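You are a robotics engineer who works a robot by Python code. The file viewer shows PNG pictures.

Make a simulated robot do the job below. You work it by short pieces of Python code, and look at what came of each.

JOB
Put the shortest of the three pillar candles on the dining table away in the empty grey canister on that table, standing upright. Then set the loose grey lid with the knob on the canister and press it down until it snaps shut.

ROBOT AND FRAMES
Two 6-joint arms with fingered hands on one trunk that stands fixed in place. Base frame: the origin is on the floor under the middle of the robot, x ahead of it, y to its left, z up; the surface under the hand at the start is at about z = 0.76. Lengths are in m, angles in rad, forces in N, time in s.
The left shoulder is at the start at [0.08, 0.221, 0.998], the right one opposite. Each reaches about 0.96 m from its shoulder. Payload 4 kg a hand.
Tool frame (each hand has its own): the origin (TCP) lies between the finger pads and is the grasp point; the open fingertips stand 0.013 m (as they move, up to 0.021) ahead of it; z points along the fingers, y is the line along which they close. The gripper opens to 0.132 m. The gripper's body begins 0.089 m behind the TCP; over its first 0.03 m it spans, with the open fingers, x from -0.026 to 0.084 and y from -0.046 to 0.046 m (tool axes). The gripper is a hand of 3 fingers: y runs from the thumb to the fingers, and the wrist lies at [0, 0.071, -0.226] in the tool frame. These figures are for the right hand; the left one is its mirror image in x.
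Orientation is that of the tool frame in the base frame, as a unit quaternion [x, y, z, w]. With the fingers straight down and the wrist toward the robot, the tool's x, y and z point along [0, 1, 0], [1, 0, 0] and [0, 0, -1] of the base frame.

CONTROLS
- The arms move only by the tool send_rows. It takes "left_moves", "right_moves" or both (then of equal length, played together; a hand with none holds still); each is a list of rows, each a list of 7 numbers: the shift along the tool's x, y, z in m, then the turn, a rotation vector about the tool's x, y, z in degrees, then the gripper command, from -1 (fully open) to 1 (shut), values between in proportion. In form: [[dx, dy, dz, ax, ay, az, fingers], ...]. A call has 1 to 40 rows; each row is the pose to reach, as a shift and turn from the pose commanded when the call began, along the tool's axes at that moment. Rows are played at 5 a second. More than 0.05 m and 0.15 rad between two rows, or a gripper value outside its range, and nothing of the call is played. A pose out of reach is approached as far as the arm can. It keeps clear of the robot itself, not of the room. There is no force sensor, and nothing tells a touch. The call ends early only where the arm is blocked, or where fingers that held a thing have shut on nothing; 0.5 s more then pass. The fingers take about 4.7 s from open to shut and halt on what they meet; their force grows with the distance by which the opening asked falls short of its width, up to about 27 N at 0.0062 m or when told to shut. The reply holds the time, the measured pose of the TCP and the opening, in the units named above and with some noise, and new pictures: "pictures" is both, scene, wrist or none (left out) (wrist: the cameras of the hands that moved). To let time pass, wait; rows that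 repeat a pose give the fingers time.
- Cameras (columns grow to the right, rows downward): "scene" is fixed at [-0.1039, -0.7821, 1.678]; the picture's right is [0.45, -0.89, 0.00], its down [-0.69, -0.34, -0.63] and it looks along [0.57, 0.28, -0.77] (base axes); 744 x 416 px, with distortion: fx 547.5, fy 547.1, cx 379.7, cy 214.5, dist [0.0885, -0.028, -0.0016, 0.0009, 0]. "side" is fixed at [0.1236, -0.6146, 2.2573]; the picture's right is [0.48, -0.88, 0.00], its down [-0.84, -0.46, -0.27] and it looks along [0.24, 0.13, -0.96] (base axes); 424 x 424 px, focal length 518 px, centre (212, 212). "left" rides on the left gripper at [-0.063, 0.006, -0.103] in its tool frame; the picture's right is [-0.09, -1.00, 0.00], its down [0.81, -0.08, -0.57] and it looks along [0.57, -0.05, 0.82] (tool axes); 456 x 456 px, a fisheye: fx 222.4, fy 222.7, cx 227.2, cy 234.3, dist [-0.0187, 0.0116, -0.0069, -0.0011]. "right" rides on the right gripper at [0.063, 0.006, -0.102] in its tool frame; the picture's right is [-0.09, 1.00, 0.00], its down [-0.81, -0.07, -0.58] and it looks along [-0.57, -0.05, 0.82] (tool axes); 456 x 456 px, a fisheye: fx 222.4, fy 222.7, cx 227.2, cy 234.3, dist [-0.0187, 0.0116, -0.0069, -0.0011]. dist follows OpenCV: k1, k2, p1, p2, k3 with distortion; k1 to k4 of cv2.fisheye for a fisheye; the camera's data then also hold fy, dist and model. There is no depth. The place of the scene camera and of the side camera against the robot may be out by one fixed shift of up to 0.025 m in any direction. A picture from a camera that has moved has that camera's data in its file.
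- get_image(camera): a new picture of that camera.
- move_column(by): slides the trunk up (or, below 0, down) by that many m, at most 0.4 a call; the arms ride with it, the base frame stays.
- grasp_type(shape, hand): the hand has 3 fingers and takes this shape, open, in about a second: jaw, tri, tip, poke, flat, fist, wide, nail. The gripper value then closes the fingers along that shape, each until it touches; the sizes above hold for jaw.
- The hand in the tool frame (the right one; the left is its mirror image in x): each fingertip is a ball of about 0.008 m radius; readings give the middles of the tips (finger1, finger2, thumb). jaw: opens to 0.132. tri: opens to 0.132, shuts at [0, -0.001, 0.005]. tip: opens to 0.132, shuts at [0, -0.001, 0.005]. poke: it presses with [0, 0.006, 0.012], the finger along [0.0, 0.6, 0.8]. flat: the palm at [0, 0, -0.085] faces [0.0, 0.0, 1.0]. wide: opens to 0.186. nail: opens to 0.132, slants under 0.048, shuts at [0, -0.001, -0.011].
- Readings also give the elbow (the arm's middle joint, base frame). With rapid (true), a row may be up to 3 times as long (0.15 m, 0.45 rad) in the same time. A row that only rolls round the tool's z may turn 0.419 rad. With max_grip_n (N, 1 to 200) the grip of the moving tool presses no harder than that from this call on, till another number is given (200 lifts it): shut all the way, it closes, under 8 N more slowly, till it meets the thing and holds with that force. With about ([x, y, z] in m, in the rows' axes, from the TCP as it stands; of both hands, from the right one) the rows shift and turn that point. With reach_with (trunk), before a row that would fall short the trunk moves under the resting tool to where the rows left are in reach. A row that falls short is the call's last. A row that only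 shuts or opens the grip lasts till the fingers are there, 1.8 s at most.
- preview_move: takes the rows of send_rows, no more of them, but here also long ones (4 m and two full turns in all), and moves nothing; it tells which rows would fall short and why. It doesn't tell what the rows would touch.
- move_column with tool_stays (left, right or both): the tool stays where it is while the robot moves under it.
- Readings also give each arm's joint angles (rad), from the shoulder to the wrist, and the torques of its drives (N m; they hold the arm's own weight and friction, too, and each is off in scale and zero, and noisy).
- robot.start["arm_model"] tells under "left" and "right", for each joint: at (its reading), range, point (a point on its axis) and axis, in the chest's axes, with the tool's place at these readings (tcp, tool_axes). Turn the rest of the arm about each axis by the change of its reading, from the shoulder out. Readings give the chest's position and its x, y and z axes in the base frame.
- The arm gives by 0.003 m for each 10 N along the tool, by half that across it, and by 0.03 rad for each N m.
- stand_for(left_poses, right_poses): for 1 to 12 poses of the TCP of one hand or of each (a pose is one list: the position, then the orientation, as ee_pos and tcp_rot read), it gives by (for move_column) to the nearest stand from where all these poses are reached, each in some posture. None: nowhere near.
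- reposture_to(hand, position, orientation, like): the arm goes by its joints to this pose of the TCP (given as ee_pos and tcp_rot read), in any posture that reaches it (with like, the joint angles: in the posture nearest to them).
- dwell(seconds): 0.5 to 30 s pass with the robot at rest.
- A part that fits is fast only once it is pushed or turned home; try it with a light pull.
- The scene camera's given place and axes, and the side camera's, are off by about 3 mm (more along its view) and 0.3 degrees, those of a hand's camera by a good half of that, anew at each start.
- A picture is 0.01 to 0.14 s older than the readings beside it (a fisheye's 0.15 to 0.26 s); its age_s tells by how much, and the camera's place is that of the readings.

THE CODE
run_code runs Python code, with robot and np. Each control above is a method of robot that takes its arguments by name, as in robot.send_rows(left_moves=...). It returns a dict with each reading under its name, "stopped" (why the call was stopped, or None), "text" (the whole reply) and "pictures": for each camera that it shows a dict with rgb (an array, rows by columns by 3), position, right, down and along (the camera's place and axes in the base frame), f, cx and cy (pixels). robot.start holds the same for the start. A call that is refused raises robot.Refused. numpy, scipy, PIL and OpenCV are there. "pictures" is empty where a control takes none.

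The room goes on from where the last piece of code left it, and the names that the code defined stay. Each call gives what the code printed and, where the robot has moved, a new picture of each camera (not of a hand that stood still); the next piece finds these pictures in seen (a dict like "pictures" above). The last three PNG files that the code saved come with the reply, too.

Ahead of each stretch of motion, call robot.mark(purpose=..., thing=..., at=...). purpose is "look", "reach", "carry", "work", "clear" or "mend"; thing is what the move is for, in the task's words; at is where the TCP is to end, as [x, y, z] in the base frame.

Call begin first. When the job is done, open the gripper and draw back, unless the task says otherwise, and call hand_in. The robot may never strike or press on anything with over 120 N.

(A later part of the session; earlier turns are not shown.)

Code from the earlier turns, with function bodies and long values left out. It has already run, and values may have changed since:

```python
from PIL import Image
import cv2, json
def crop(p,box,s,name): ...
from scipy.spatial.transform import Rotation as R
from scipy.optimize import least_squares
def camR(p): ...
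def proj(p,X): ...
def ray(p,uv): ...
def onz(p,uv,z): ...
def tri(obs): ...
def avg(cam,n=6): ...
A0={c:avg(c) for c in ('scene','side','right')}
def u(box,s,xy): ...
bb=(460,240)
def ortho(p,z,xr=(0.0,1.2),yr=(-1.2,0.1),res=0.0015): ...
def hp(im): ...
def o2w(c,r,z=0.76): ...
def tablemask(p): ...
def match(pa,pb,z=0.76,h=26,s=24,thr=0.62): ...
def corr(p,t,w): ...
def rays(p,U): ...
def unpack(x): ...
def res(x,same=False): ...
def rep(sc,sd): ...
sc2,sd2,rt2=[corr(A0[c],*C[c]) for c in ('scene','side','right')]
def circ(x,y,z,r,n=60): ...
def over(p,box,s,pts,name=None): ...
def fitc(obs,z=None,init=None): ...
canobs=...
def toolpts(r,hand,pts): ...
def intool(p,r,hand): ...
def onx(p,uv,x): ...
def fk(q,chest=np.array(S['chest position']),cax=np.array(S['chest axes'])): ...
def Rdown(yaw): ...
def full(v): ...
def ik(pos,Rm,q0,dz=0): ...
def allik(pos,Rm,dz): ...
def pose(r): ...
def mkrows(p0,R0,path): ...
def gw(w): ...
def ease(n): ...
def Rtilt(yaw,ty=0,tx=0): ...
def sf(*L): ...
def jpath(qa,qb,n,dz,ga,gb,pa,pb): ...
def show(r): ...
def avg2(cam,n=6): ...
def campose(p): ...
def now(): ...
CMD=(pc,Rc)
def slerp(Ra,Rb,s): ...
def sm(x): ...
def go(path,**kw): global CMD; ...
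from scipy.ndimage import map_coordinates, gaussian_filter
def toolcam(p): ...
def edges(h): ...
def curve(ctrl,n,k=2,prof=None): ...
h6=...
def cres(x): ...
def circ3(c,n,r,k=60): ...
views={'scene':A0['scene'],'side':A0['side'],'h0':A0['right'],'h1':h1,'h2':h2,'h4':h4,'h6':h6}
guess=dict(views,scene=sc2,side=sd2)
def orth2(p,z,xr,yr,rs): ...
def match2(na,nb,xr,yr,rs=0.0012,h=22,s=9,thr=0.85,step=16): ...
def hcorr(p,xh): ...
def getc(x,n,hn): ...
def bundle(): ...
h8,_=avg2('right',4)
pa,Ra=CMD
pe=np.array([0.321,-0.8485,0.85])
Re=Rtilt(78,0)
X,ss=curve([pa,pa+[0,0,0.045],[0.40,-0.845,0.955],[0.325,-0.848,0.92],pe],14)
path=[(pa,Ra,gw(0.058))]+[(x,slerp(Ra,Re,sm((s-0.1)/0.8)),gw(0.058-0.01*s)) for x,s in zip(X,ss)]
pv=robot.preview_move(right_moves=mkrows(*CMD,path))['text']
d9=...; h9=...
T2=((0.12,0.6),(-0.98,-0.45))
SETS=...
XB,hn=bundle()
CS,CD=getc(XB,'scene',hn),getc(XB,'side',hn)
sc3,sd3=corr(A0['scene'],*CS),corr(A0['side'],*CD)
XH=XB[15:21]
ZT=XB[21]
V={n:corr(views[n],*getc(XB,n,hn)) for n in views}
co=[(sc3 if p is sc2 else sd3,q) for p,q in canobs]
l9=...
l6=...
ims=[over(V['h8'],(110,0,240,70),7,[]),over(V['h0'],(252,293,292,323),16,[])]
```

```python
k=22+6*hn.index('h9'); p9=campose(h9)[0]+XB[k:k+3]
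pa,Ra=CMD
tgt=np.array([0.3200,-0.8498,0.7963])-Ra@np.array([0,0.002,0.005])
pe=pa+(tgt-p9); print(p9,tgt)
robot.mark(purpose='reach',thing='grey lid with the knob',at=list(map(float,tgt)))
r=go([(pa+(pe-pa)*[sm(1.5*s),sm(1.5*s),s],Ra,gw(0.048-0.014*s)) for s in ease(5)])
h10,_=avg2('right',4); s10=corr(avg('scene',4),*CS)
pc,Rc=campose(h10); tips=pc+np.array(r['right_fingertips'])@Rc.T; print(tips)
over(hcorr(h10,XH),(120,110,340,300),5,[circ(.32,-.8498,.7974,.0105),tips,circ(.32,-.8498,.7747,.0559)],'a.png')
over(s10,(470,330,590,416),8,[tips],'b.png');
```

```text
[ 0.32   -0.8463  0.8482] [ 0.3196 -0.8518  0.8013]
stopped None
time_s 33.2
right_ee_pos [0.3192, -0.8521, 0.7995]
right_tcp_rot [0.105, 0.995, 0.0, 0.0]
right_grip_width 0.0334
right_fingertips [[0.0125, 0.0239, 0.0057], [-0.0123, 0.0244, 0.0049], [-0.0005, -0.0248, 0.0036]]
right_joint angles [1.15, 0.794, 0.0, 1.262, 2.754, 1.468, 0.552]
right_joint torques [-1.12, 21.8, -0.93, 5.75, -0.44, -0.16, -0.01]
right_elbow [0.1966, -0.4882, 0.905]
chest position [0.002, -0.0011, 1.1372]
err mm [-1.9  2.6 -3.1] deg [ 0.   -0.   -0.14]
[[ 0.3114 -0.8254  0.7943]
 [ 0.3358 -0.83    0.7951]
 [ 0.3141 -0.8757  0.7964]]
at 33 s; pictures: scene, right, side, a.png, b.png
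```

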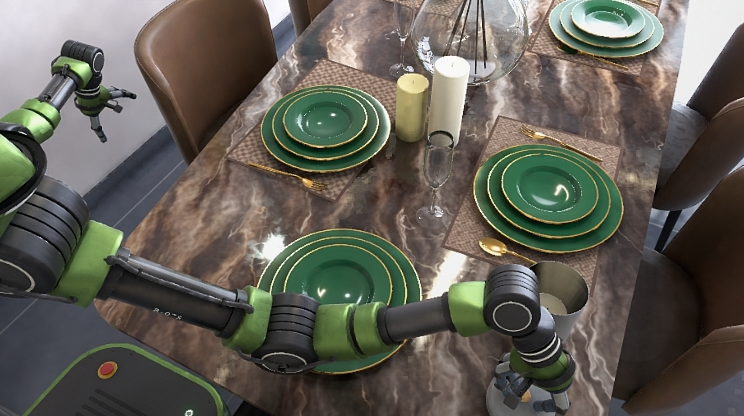

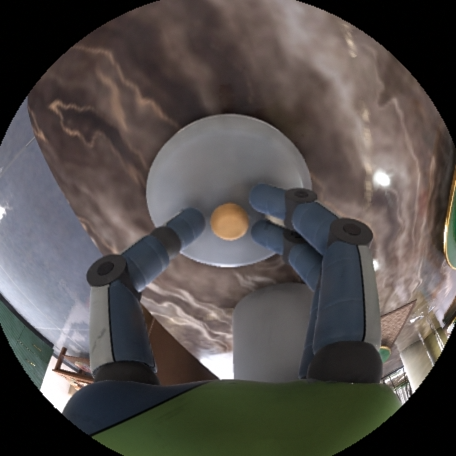

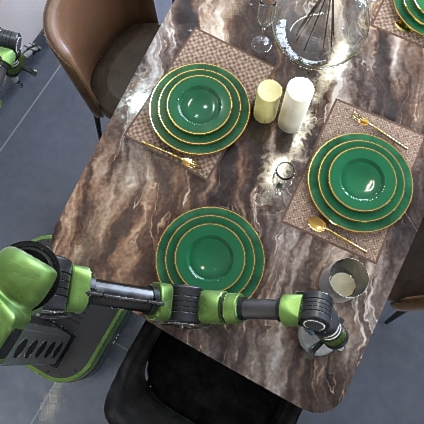

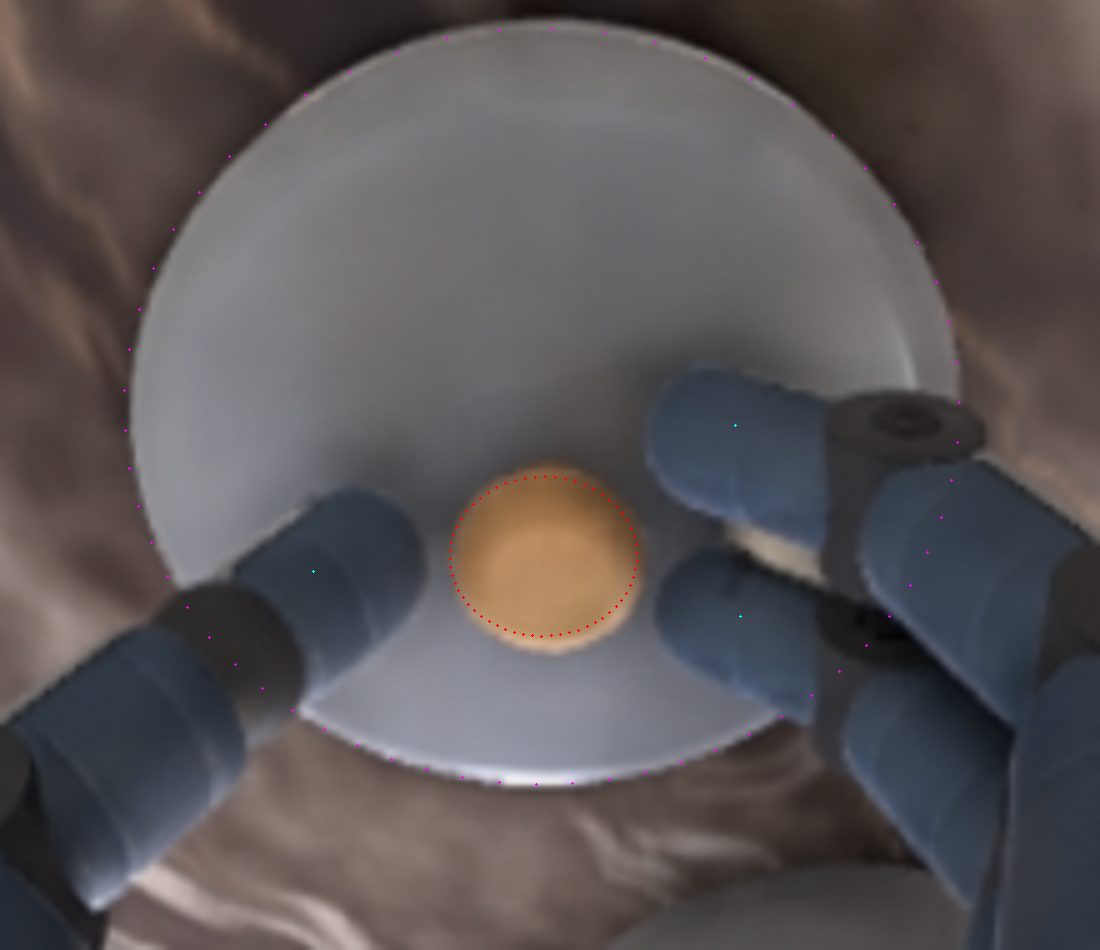

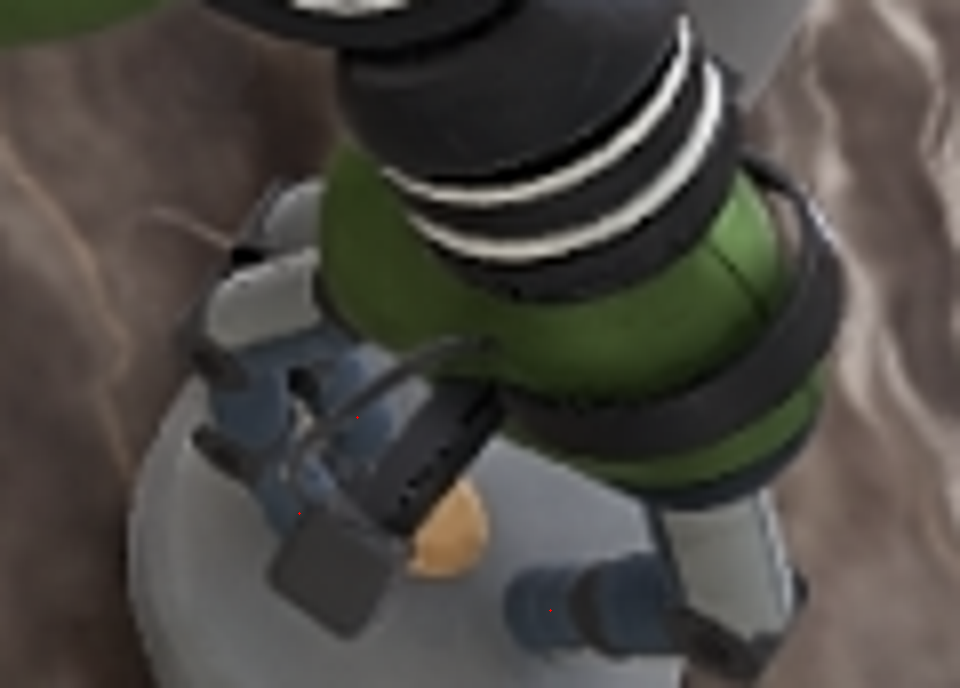

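```python
pa,Ra=CMD
pe=pa+[0.0012,0,0]
robot.mark(purpose='reach',thing='grey lid with the knob',at=list(map(float,tgt)))
r=go([(pe,Ra,gw(0.03)),(pe,Ra,1.0)],max_grip_n=14)
h11,_=avg2('right',4)
pc,Rc=campose(h11); tips=pc+np.array(r['right_fingertips'])@Rc.T; print(tips)
over(hcorr(h11,XH),(120,110,340,300),5,[circ(.32,-.8498,.7974,.0105),tips,circ(.32,-.8498,.7747,.0559)],'a.png');
```

```text
stopped None
time_s 35.2
right_ee_pos [0.3191, -0.8521, 0.8009]
right_tcp_rot [0.105, 0.995, 0.0, 0.0]
right_grip_width 0.0193
right_fingertips [[0.0119, 0.0164, 0.0043], [-0.0126, 0.0139, 0.0041], [0.0002, -0.0129, 0.0023]]
right_joint angles [1.148, 0.799, 0.0, 1.255, 2.752, 1.466, 0.555]
right_joint torques [0.11, 21.34, -0.71, 5.64, -0.56, -0.33, -0.06]
right_elbow [0.2006, -0.4887, 0.9046]
chest position [0.0021, -0.0012, 1.1372]
err mm [-1.  1. -2.] deg [-0.07  0.1  -0.04]
[[ 0.3126 -0.8345  0.7968]
 [ 0.336  -0.842   0.797 ]
 [ 0.318  -0.8655  0.7988]]
at 35 s; pictures: scene, right, side, a.png
```

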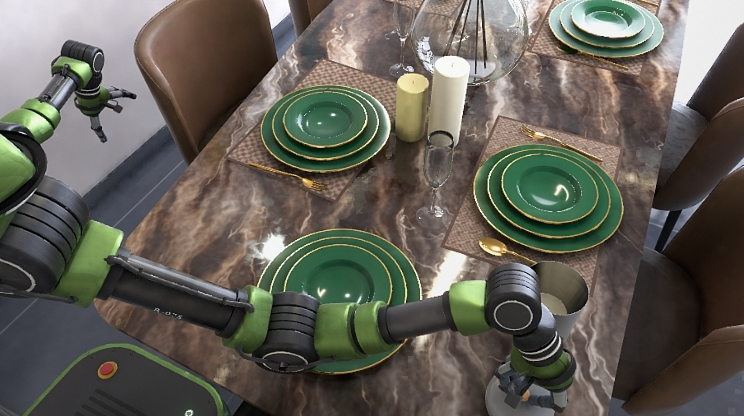

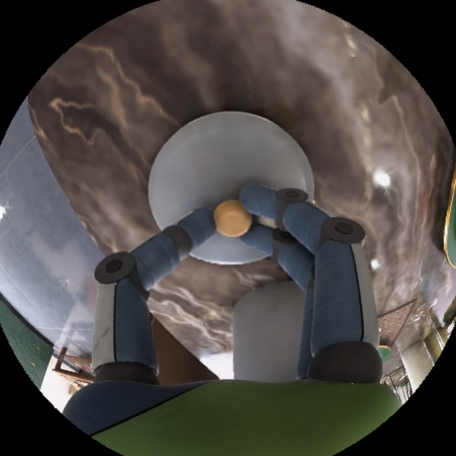

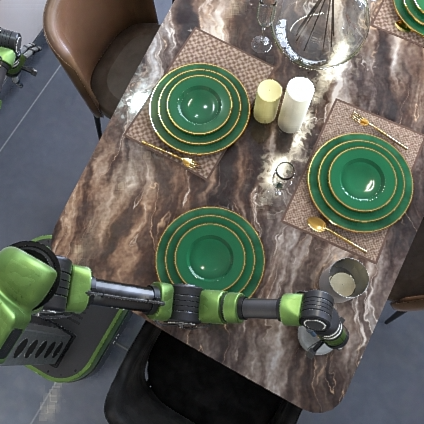

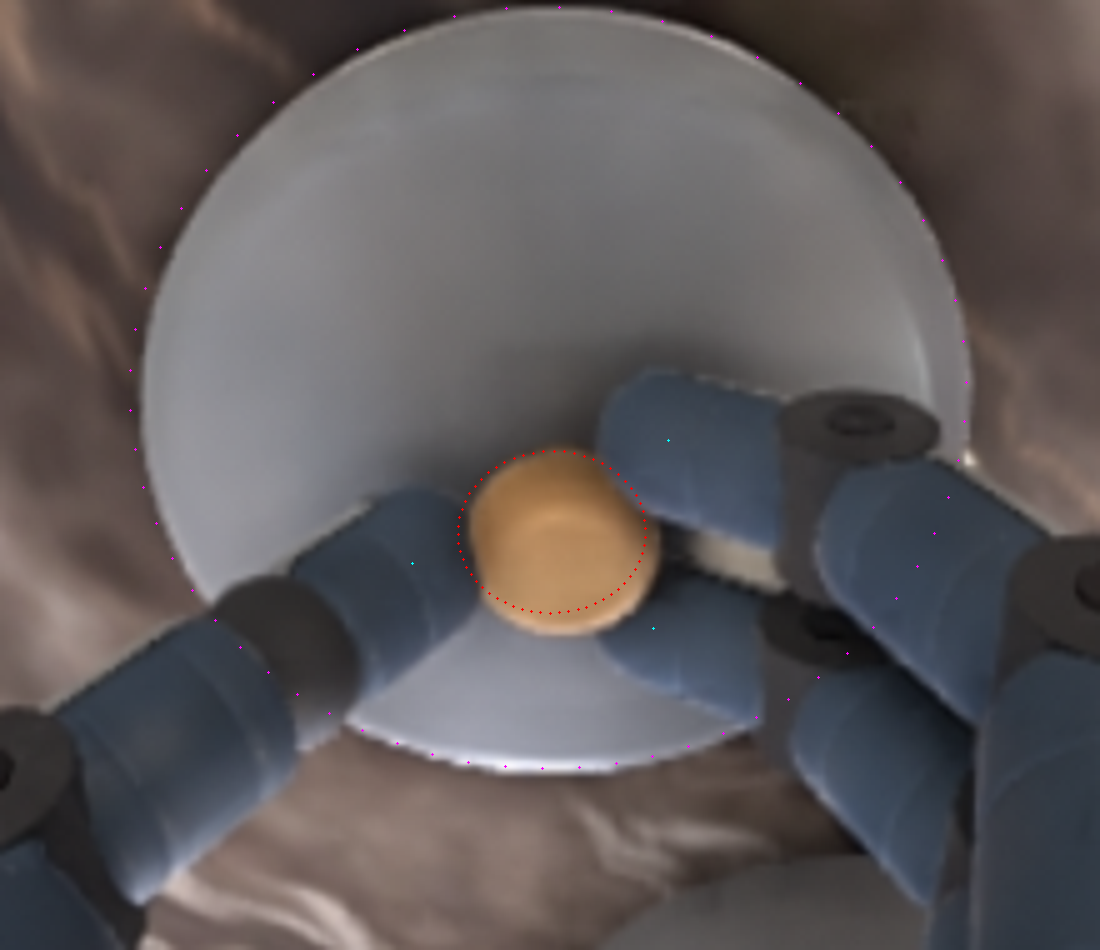

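```python
pa,Ra=CMD
pe=np.array([0.4755,-0.8415,0.968])
robot.mark(purpose='carry',thing='grey lid with the knob',at=[0.475,-0.841,0.93])
X,ss=curve([pa,pa+[0,0,0.08],[0.335,-0.851,0.985],[0.44,-0.844,0.995],pe],19)
print(X.round(3))
path=[(x,Ra,1.0) for x in X]
pv=robot.preview_move(right_moves=mkrows(*CMD,path))['text']; print(pv)
if pv.startswith('every'):
    r=go(path)
    h12,_=avg2('right',6); s12=corr(avg('scene',6),*CS); d12=corr(avg('side',6),*CD)
    over(hcorr(h12,XH),(120,80,340,280),5,[],'a.png')
    over(s12,(490,200,640,360),6,[],'b.png')
    over(d12,(300,230,400,330),8,[],'c.png')
```

```text
[[ 0.322 -0.854  0.809]
 [ 0.322 -0.854  0.819]
 [ 0.322 -0.854  0.831]
 [ 0.322 -0.854  0.847]
 [ 0.323 -0.854  0.864]
 [ 0.324 -0.853  0.883]
 [ 0.325 -0.853  0.904]
 [ 0.327 -0.853  0.926]
 [ 0.331 -0.852  0.948]
 [ 0.342 -0.851  0.968]
 [ 0.359 -0.85   0.982]
 [ 0.38  -0.848  0.989]
 [ 0.4   -0.847  0.991]
 [ 0.42  -0.845  0.99 ]
 [ 0.437 -0.844  0.987]
 [ 0.451 -0.843  0.982]
 [ 0.463 -0.842  0.976]
 [ 0.471 -0.842  0.972]
 [ 0.476 -0.842  0.968]]
every row is in reach
right fingertips at the last pose, as now bent (base frame): [[0.466, -0.823, 0.961], [0.489, -0.83, 0.961], [0.471, -0.854, 0.963]]
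stopped None
time_s 39.5
right_ee_pos [0.4737, -0.8417, 0.9648]
right_tcp_rot [0.105, 0.995, 0.001, -0.001]
right_grip_width 0.0175
right_fingertips [[0.0123, 0.0151, 0.0045], [-0.0126, 0.0139, 0.0041], [-0.0001, -0.014, 0.0017]]
right_joint angles [0.935, 1.25, 0.0, 0.846, 2.642, 1.585, 0.705]
right_joint torques [-0.92, 26.69, -0.71, 6.33, -0.61, -0.26, -0.01]
right_elbow [0.297, -0.5178, 1.0505]
chest position [0.0028, -0.0016, 1.1372]
err mm [-1.3 -0.4 -2.9] deg [-0.03  0.    0.07]
at 39 s; pictures: scene, right, side, a.png, b.png, c.png
```

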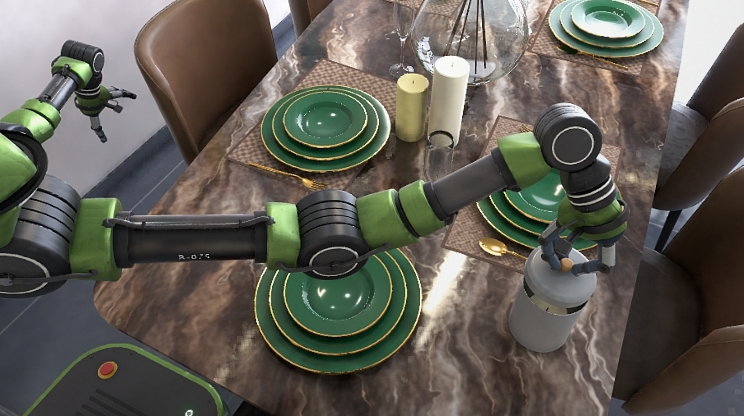

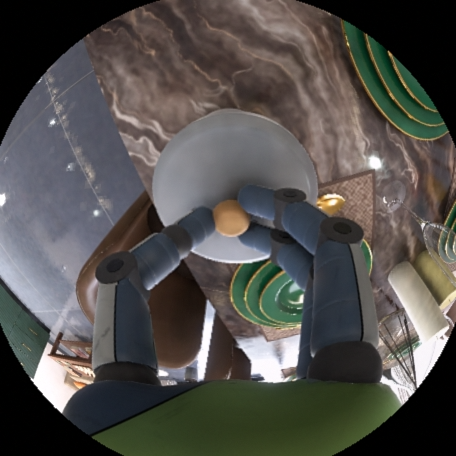

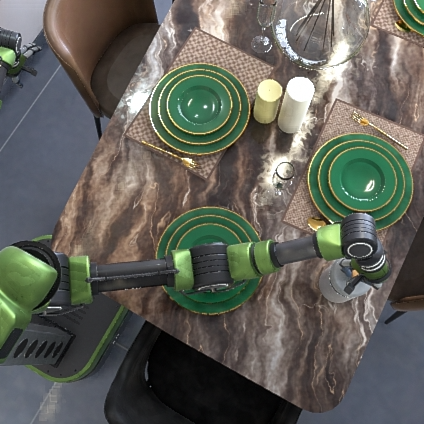

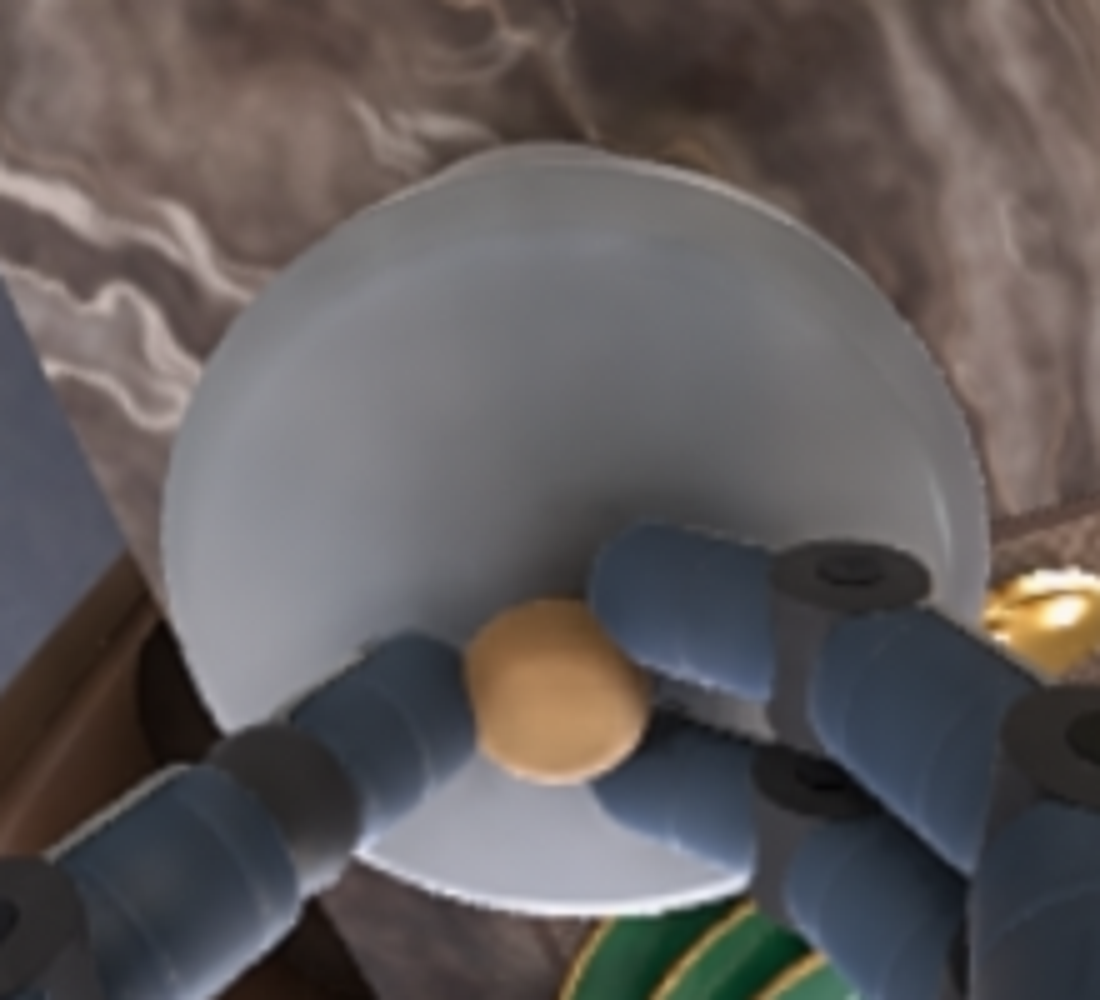

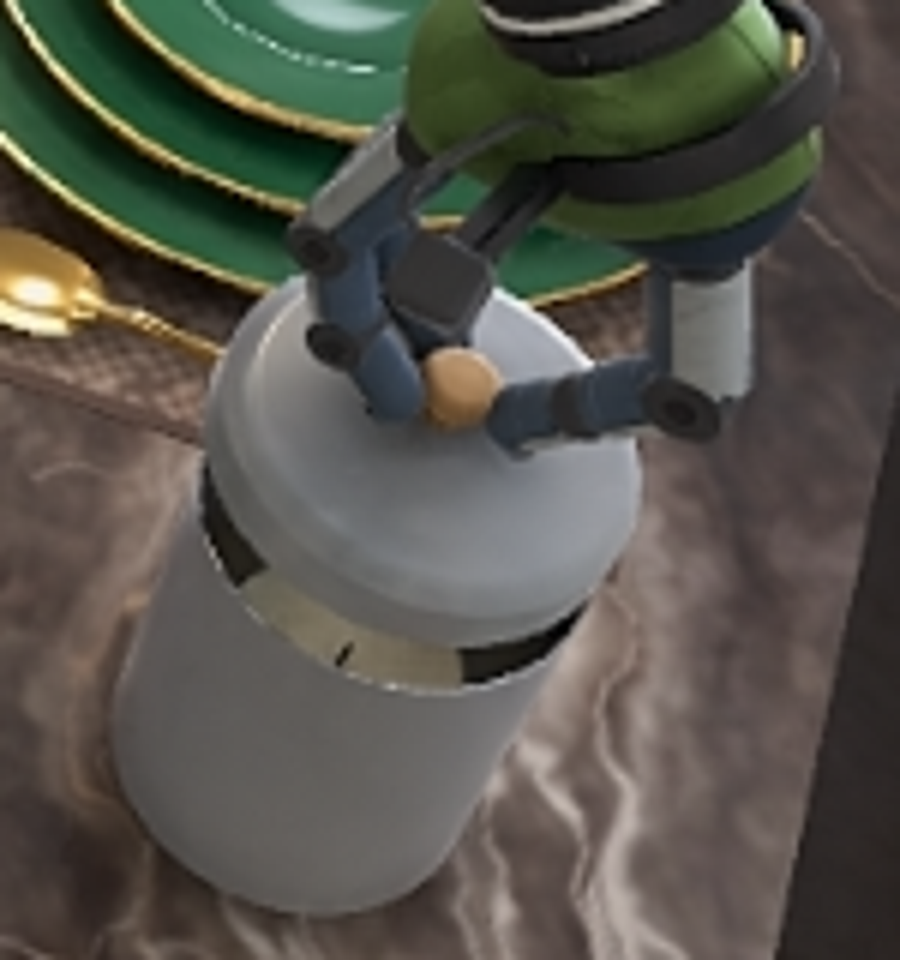

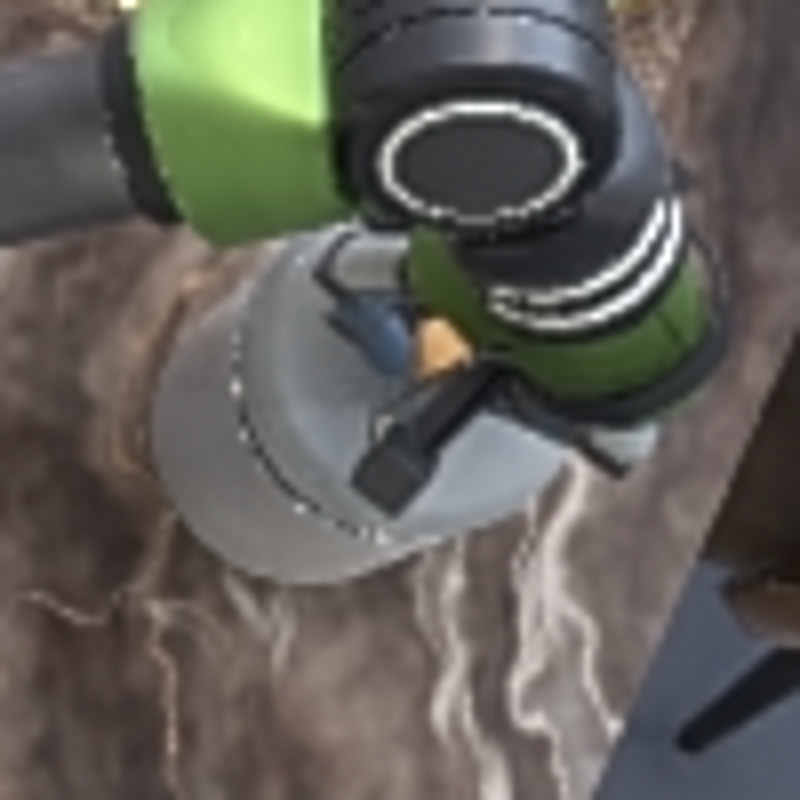

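```python
from scipy.spatial import ConvexHull
def sil(p,c,n,prof,k=120):
    U=np.vstack([proj(p,circ3(c+n*h,n,rr,k)) for h,rr in prof]); H=U[ConvexHull(U).vertices]
    H=np.vstack([H,H[:1]]); L=np.r_[0,np.cumsum(np.linalg.norm(np.diff(H,axis=0),axis=1))]; s=np.linspace(0,L[-1],k,endpoint=False)
    Q=np.stack([np.interp(s,L,H[:,i]) for i in range(2)],1); T_=np.roll(Q,-1,0)-np.roll(Q,1,0); T_/=np.linalg.norm(T_,axis=1)[:,None]
    return Q,np.stack([T_[:,1],-T_[:,0]],1)
def findedge(p,Q,Nn,w=3,keep=None):
    im=np.asarray(p['rgb'],float); out=[]; ts=np.arange(-w,w+.01,0.2)
    F=[im.mean(2),2*(im[...,2]-im[...,0])]
    for q,nn in zip(Q,Nn):
        if keep is not None and not keep(q): continue
        if not(3<q[0]<im.shape[1]-4 and 3<q[1]<im.shape[0]-4): continue
        P_=q+ts[:,None]*nn
        g=sum((map_coordinates(f,(P_+0.5*nn).T[::-1],order=1)-map_coordinates(f,(P_-0.5*nn).T[::-1],order=1))**2 for f in F)
        i=np.argmax(g)
        if 0<i<len(ts)-1 and g[i]>100:
            a,b=max(0,i-4),min(len(ts),i+5); out.append(q+nn*(g[a:b]*ts[a:b]).sum()/g[a:b].sum())
    return np.array(out)
def silres(p,D,c,n,prof):
    hs=np.linspace(prof[0][0],prof[-1][0],25); rr=np.interp(hs,*np.array(prof).T); o=p['position']
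    t=((c-o)@n+hs[None,:])/(D@n)[:,None]; X=o+D[:,None,:]*t[...,None]-(c+hs[:,None]*n)[None]
    return (np.linalg.norm(X,axis=2)-rr).min(1)
up=np.array([0,0,1.]); c0=np.array([.32,-.8498,ZT]); prof=[(0,0.054),(0.016,0.0555)]
h10c=hcorr(h10,XH)
L=[(V['h6'],lambda q:True),(V['h8'],lambda q:q[1]>22),(V['h9'],lambda q:q[1]<178 or 190<q[0]<262 or (q[0]<165 and q[1]<200)),(h10c,lambda q:q[1]<185 or 185<q[0]<270 or (q[0]<160 and q[1]<220)),(sc3,lambda q:True),(sd3,lambda q:True)]
for it in range(2):
    E=[findedge(p,*sil(p,c0,up,prof),keep=k) for p,k in L]; D=[rays(p,e) for (p,k),e in zip(L,E)]
    mp=lambda x:[(0,x[2]),(x[3]-0.003,x[4]),(x[3],x[5])]
    def rr_(x): return np.concatenate([silres(p,d,np.array([x[0],x[1],ZT]),up,mp(x)) for (p,k),d in zip(L,D)]+[[(x[4]-x[5]-0.001)*0.3]])/0.0003
    f=least_squares(rr_,[.32,-.8498,.054,.017,.0555,.0545],loss='cauchy',x_scale=0.001); prof=mp(f.x); c0=np.array([*f.x[:2],ZT]); print(f.x,np.median(np.abs(f.fun)),[len(e) for e in E])
def overE(p,box,s,Us):
    im=over(p,box,s,[]); cols=[(255,0,0),(0,255,255),(255,0,255),(0,80,255)]
    for i,U in enumerate(Us):
        for q in U: cv2.circle(im,(int(round((q[0]+0.5-box[0])*s)),int(round((q[1]+0.5-box[1])*s))),1,cols[i%4],-1)
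    return im
Image.fromarray(overE(h10c,(120,100,340,290),5,[E[3],sil(h10c,c0,up,prof)[0]])).save('a.png')
Image.fromarray(overE(sc3,(470,350,570,416),8,[E[4],sil(sc3,c0,up,prof)[0]])).save('b.png')
```

```text
[ 0.3197 -0.8495  0.0554  0.0155  0.0554  0.0552] 0.7493649503973836 [87, 53, 94, 86, 71, 120]
[ 0.3197 -0.8495  0.0554  0.0155  0.0554  0.0552] 0.7492866136495696 [86, 53, 94, 87, 70, 120]
at 39 s; pictures: a.png, b.png
```

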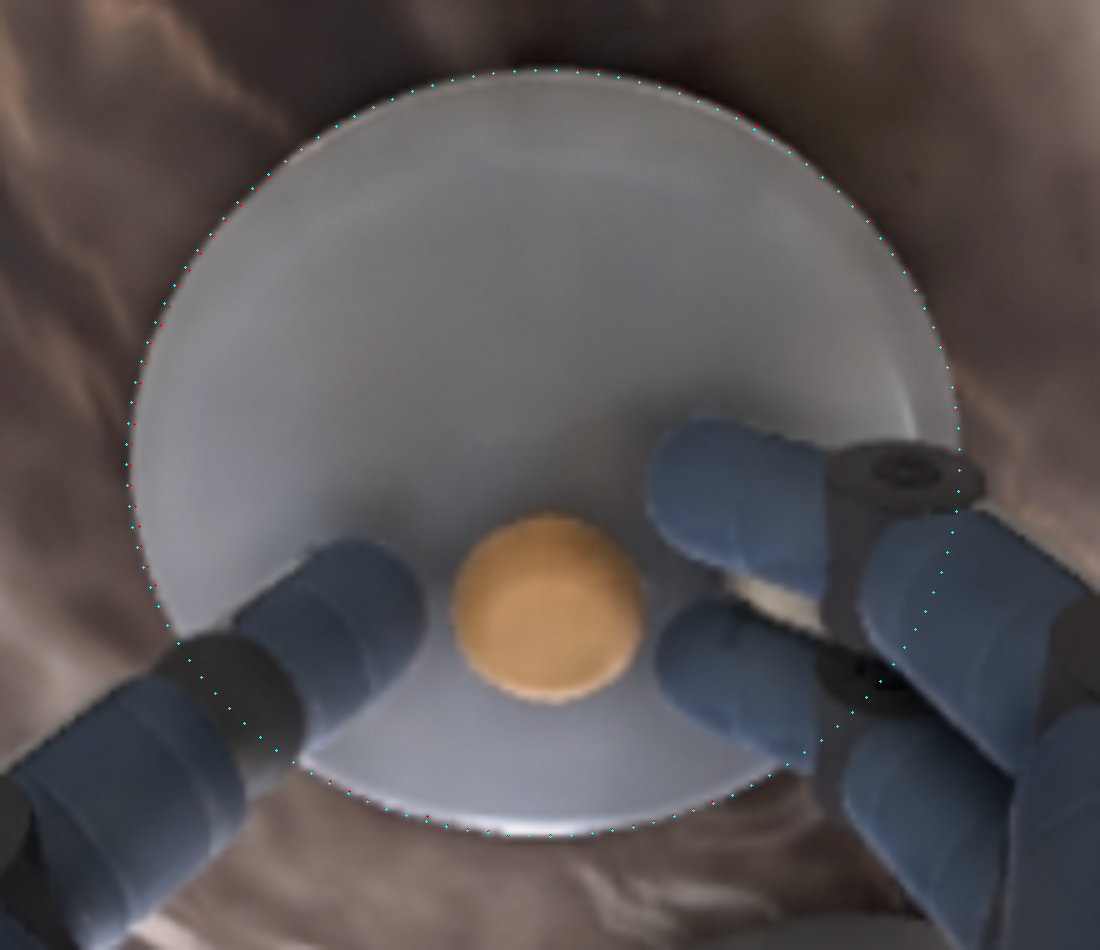

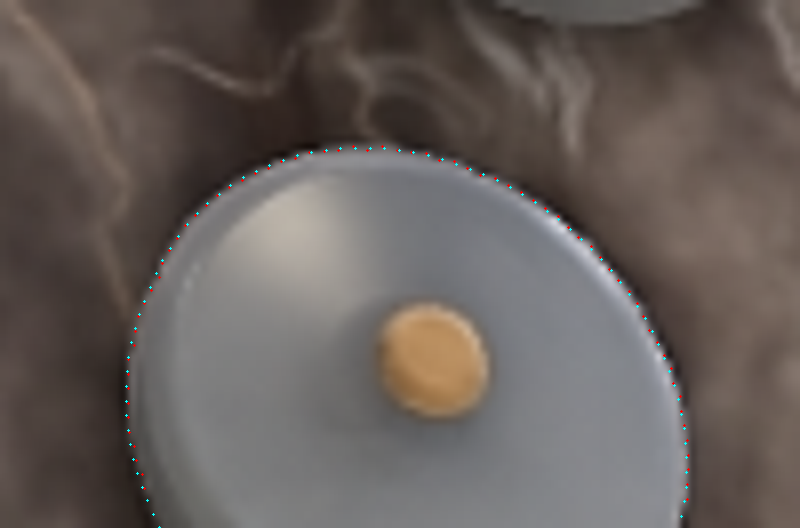

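```python
LP=prof
# knob profile from the level views
kp=[(0.0335,0.0098),(0.0365,0.0108),(0.0395,0.0098)]
LK=[V['h6'],V['h9'],h10c,sc3,sd3]
for it in range(2):
    EK=[findedge(p,*sil(p,c0,up,kp,40),w=2.4) for p in LK]; DK=[rays(p,e) for p,e in zip(LK,EK)]
    mk_=lambda x:[(x[0],x[2]-0.001),((x[0]+x[1])/2,x[2]),(x[1],x[2]-0.001)]
    f=least_squares(lambda x:np.concatenate([silres(p,d,c0,up,mk_(x)) for p,d in zip(LK,DK)])/0.0003,[.0335,.0395,.0108],loss='cauchy',x_scale=0.001); kp=mk_(f.x)
print(kp,np.median(np.abs(f.fun)))
def nrm(x): n=np.array([x[3],x[4],1.]); return n/np.linalg.norm(n)
def fitlid(VL,x0,w0=4):
    x=np.array(x0,float)
    for w in (w0,2.5,2):
        O=[]
        for p,k,kk,sg in VL:
            for pr,kf,m in ((LP,k,120),(kp,kk,40)):
                e=findedge(p,*sil(p,x[:3],nrm(x),pr,m),w=w,keep=kf)
                if len(e): O.append((p,rays(p,e),pr,sg,e))
        f=least_squares(lambda x:np.concatenate([silres(p,d,x[:3],nrm(x),pr)/sg for p,d,pr,sg,e in O]),x,loss='cauchy',x_scale=[.001]*3+[.02]*2); x=f.x
    print('lid',x[:3],'tilt deg',np.degrees(x[3:]),np.median(np.abs(f.fun))); return x,O
kh=lambda q:(q[1]<183 and not 200<q[0]<250) or 194<q[0]<266 or (q[0]<170 and q[1]<220)
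h12c=hcorr(h12,XH); h11c=hcorr(h11,XH); al=lambda q:True
x10,_=fitlid([(h10c,kh,al,.0002)],[*c0,0,0])
x11,_=fitlid([(h11c,kh,al,.0002)],[*c0,0,0])
xg=[*(x11[:3]+campose(h12)[0]-campose(h11)[0]+[0,0.003,0]),0,-0.1]
xa,Oa=fitlid([(h12c,kh,al,.0002)],xg)
ks=lambda q:not(538<q[0]<573 and q[1]<258) and not(q[0]>587 and 258<q[1]<275)
xb,Ob=fitlid([(h12c,kh,al,.0002),(s12,ks,al,.0003)],xa)
xc,Oc=fitlid([(s12,ks,al,.0003)],xb)
Image.fromarray(overE(h12c,(120,80,340,280),5,[np.vstack([Ob[0][4],Ob[1][4]]),sil(h12c,xb[:3],nrm(xb),LP)[0]])).save('a.png')
def fitcan(VL,x0,free=False):
    x=np.array(x0,float); cp=[(0,0.0525),(0.1345,0.0525)]
    for w in (3,2):
        O=[(p,findedge(p,*sil(p,np.array([x[0],x[1],ZT]),up,cp,300),w=w,keep=k)) for p,k in VL]
        Ds=[rays(p,e) for p,e in O]
        f=least_squares(lambda x:np.concatenate([silres(p,d,np.array([x[0],x[1],ZT]),up,cp) for (p,e),d in zip(O,Ds)])/.0003,x,loss='cauchy',x_scale=.001); x=f.x
    print('can',x,np.median(np.abs(f.fun)),np.median(f.fun),[len(e) for p,e in O]); return x,O
cs,Ocs=fitcan([(s12,lambda q:q[1]>284 and (q[0]<530 or q[1]>308))],[.4745,-.838])
fitcan([(V['h9'],lambda q:q[1]<360 and q[0]<295)],cs)
fitcan([(h10c,lambda q:q[1]<370 and q[0]<300)],cs)
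fitcan([(V['h8'],lambda q:q[1]<180 or q[1]>250 or q[0]<150)],cs)
fitcan([(h12c,lambda q:q[1]<116 and 208<q[0]<240)],cs)
fitcan([(d9,lambda q:q[1]<285 or q[0]>340)],cs)
Image.fromarray(overE(s12,(490,200,640,360),6,[np.vstack([Ob[2][4],Ob[3][4],Ocs[0][1]]),sil(s12,xb[:3],nrm(xb),LP)[0],proj(s12,circ(*cs,ZT+.1345,.0525))])).save('b.png')
```

```text
[(np.float64(0.03390301715660945), np.float64(0.009631212043773908)), (np.float64(0.03794084224943685), np.float64(0.010631212043773907)), (np.float64(0.04197866734226424), np.float64(0.009631212043773908))] 0.9502997333297147
lid [ 0.3198 -0.8491  0.7603] tilt deg [-0.2751  0.1561] 0.5694977364148957
lid [ 0.3207 -0.8487  0.7607] tilt deg [-0.0263  0.2197] 0.5530423909691409
lid [ 0.4744 -0.8352  0.9244] tilt deg [-0.6531 -4.7776] 0.7734909130030845
lid [ 0.4744 -0.8349  0.9244] tilt deg [-0.5453 -4.0135] 1.285376721160171
lid [ 0.4746 -0.8344  0.9243] tilt deg [-0.5374 -4.4168] 0.9165350675941047
can [ 0.4754 -0.8378] 1.2028016954708047 0.48770529475538715 [162]
can [ 0.4755 -0.8386] 0.7164399785331242 0.17681502524217557 [103]
can [ 0.4754 -0.8373] 0.7030451459543244 0.09530958638218068 [58]
can [ 0.4763 -0.8376] 1.7944985073476905 1.1721843056541084 [192]
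can [ 0.4764 -0.8388] 0.5665316473057667 0.0701174768106295 [26]
can [ 0.4739 -0.8359] 3.3087099705759786 -1.6466611937837143 [223]
at 39 s; pictures: a.png, b.png
```

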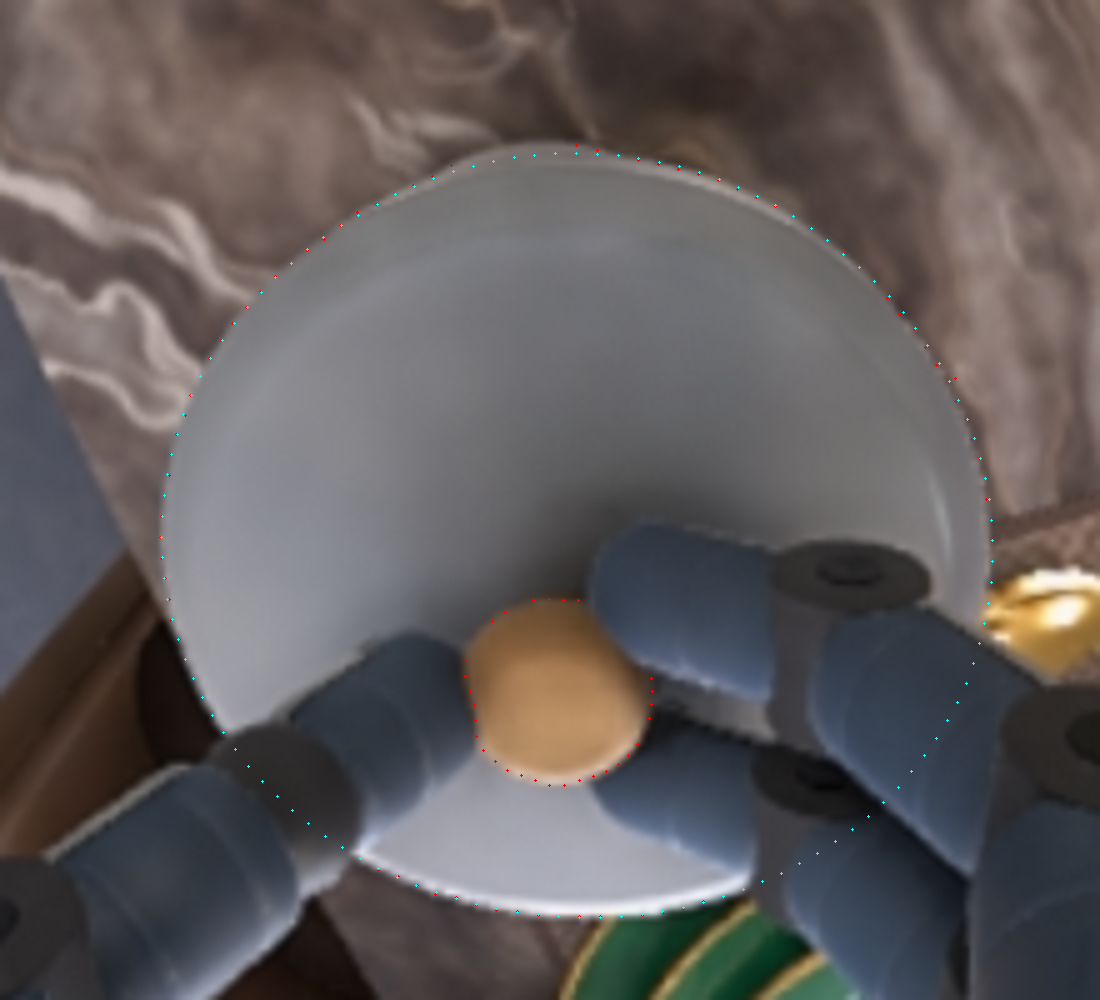

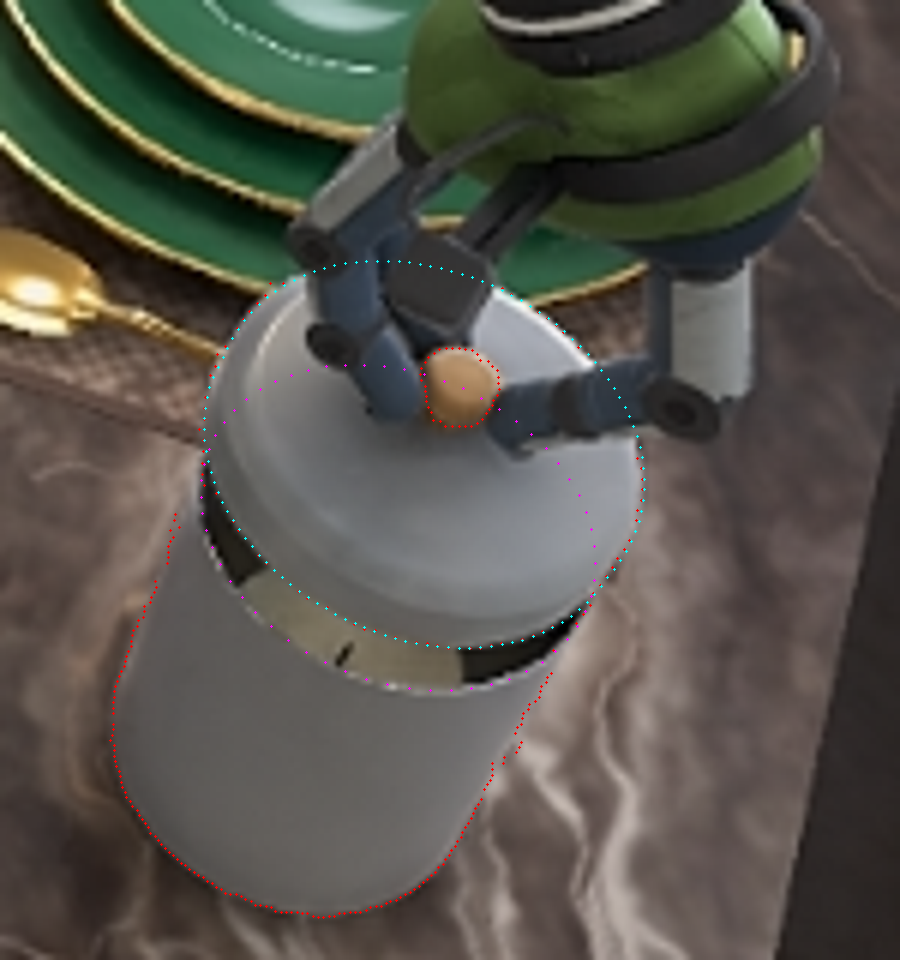

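```python
def lidmove(c,n,cnew,hp_):
    ax=np.cross(n,up); Rr=R.from_rotvec(ax/np.linalg.norm(ax)*np.arcsin(np.linalg.norm(ax))).as_matrix()
    pc,_=campose(hp_); pn=cnew+Rr@(pc-c)
    return CMD[0]+(pn-pc),Rr@CMD[1]
pa,Ra=CMD
c=np.array([0.4745,-0.8348,0.9244])
pe,Re=lidmove(c,nrm([0,0,0,*np.radians([-0.55,-4.7])]),np.array([c[0]+0.0012,c[1]-0.0035,0.8995]),h12)
robot.mark(purpose='carry',thing='grey lid with the knob',at=list(map(float,pe)))
r=go([(pa+(pe-pa)*[sm(1.3*s),sm(1.3*s),s],slerp(Ra,Re,sm(1.3*s)),1.0) for s in ease(5)])
def look(xg,ks=None):
    h,_=avg2('right',6); s=corr(avg('scene',6),*CS); hc=hcorr(h,XH)
    kq=proj(s,np.array(xg[:3])+[0,0,0.038])[0]
    ks=lambda q:not(kq[0]-29<q[0]<kq[0]+7 and q[1]<kq[1]-6) and not(q[0]>kq[0]+20 and kq[1]-7<q[1]<kq[1]+12)
    xa,Oa=fitlid([(hc,kh,al,.0002)],xg); xc,Oc=fitlid([(s,ks,al,.0003)],xa,w0=2.5)
    cs,Ocs=fitcan([(s,lambda q:q[1]>300 and (q[0]<522 or q[1]>324))],[.4754,-.8378])
    ch,Och=fitcan([(hc,lambda q:q[1]<108)],cs)
    Image.fromarray(overE(hc,(120,80,340,280),5,[np.vstack([Oa[0][4],Oa[1][4],Och[0][1]]),sil(hc,xa[:3],nrm(xa),LP)[0]])).save('a.png')
    Image.fromarray(overE(s,(490,200,640,360),6,[np.vstack([Oc[0][4],Oc[1][4],Ocs[0][1]])])).save('b.png')
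    return h,s,xa,xc
h13,s13,xa,xc=look([.4757,-.8383,.8995,0,0])
```

```text
stopped None
time_s 40.8
right_ee_pos [0.4755, -0.84, 0.9402]
right_tcp_rot [0.103, 0.994, -0.038, -0.002]
right_grip_width 0.0175
right_fingertips [[0.0123, 0.0151, 0.0045], [-0.0126, 0.0139, 0.0041], [-0.0001, -0.014, 0.0017]]
right_joint angles [0.915, 1.154, 0.0, 0.955, 2.585, 1.543, 0.717]
right_joint torques [-1.01, 25.42, -0.66, 6.39, -0.73, -0.31, -0.03]
right_elbow [0.2972, -0.5042, 1.021]
chest position [0.0028, -0.0015, 1.1372]
err mm [-0.8  1.6 -3.7] deg [-0.39  0.22 -0.04]
lid [ 0.4759 -0.8362  0.8988] tilt deg [ 0.0806 -0.6152] 0.7205035567121876
lid [ 0.4793 -0.8369  0.8954] tilt deg [-0.0985 -0.4569] 1.7169339633007725
can [ 0.4754 -0.8379] 1.141782835750981 0.5405669917313283 [129]
can [ 0.4745 -0.8369] 0.375082443836774 0.08704987363892618 [24]
at 41 s; pictures: scene, right, side, a.png, b.png
```

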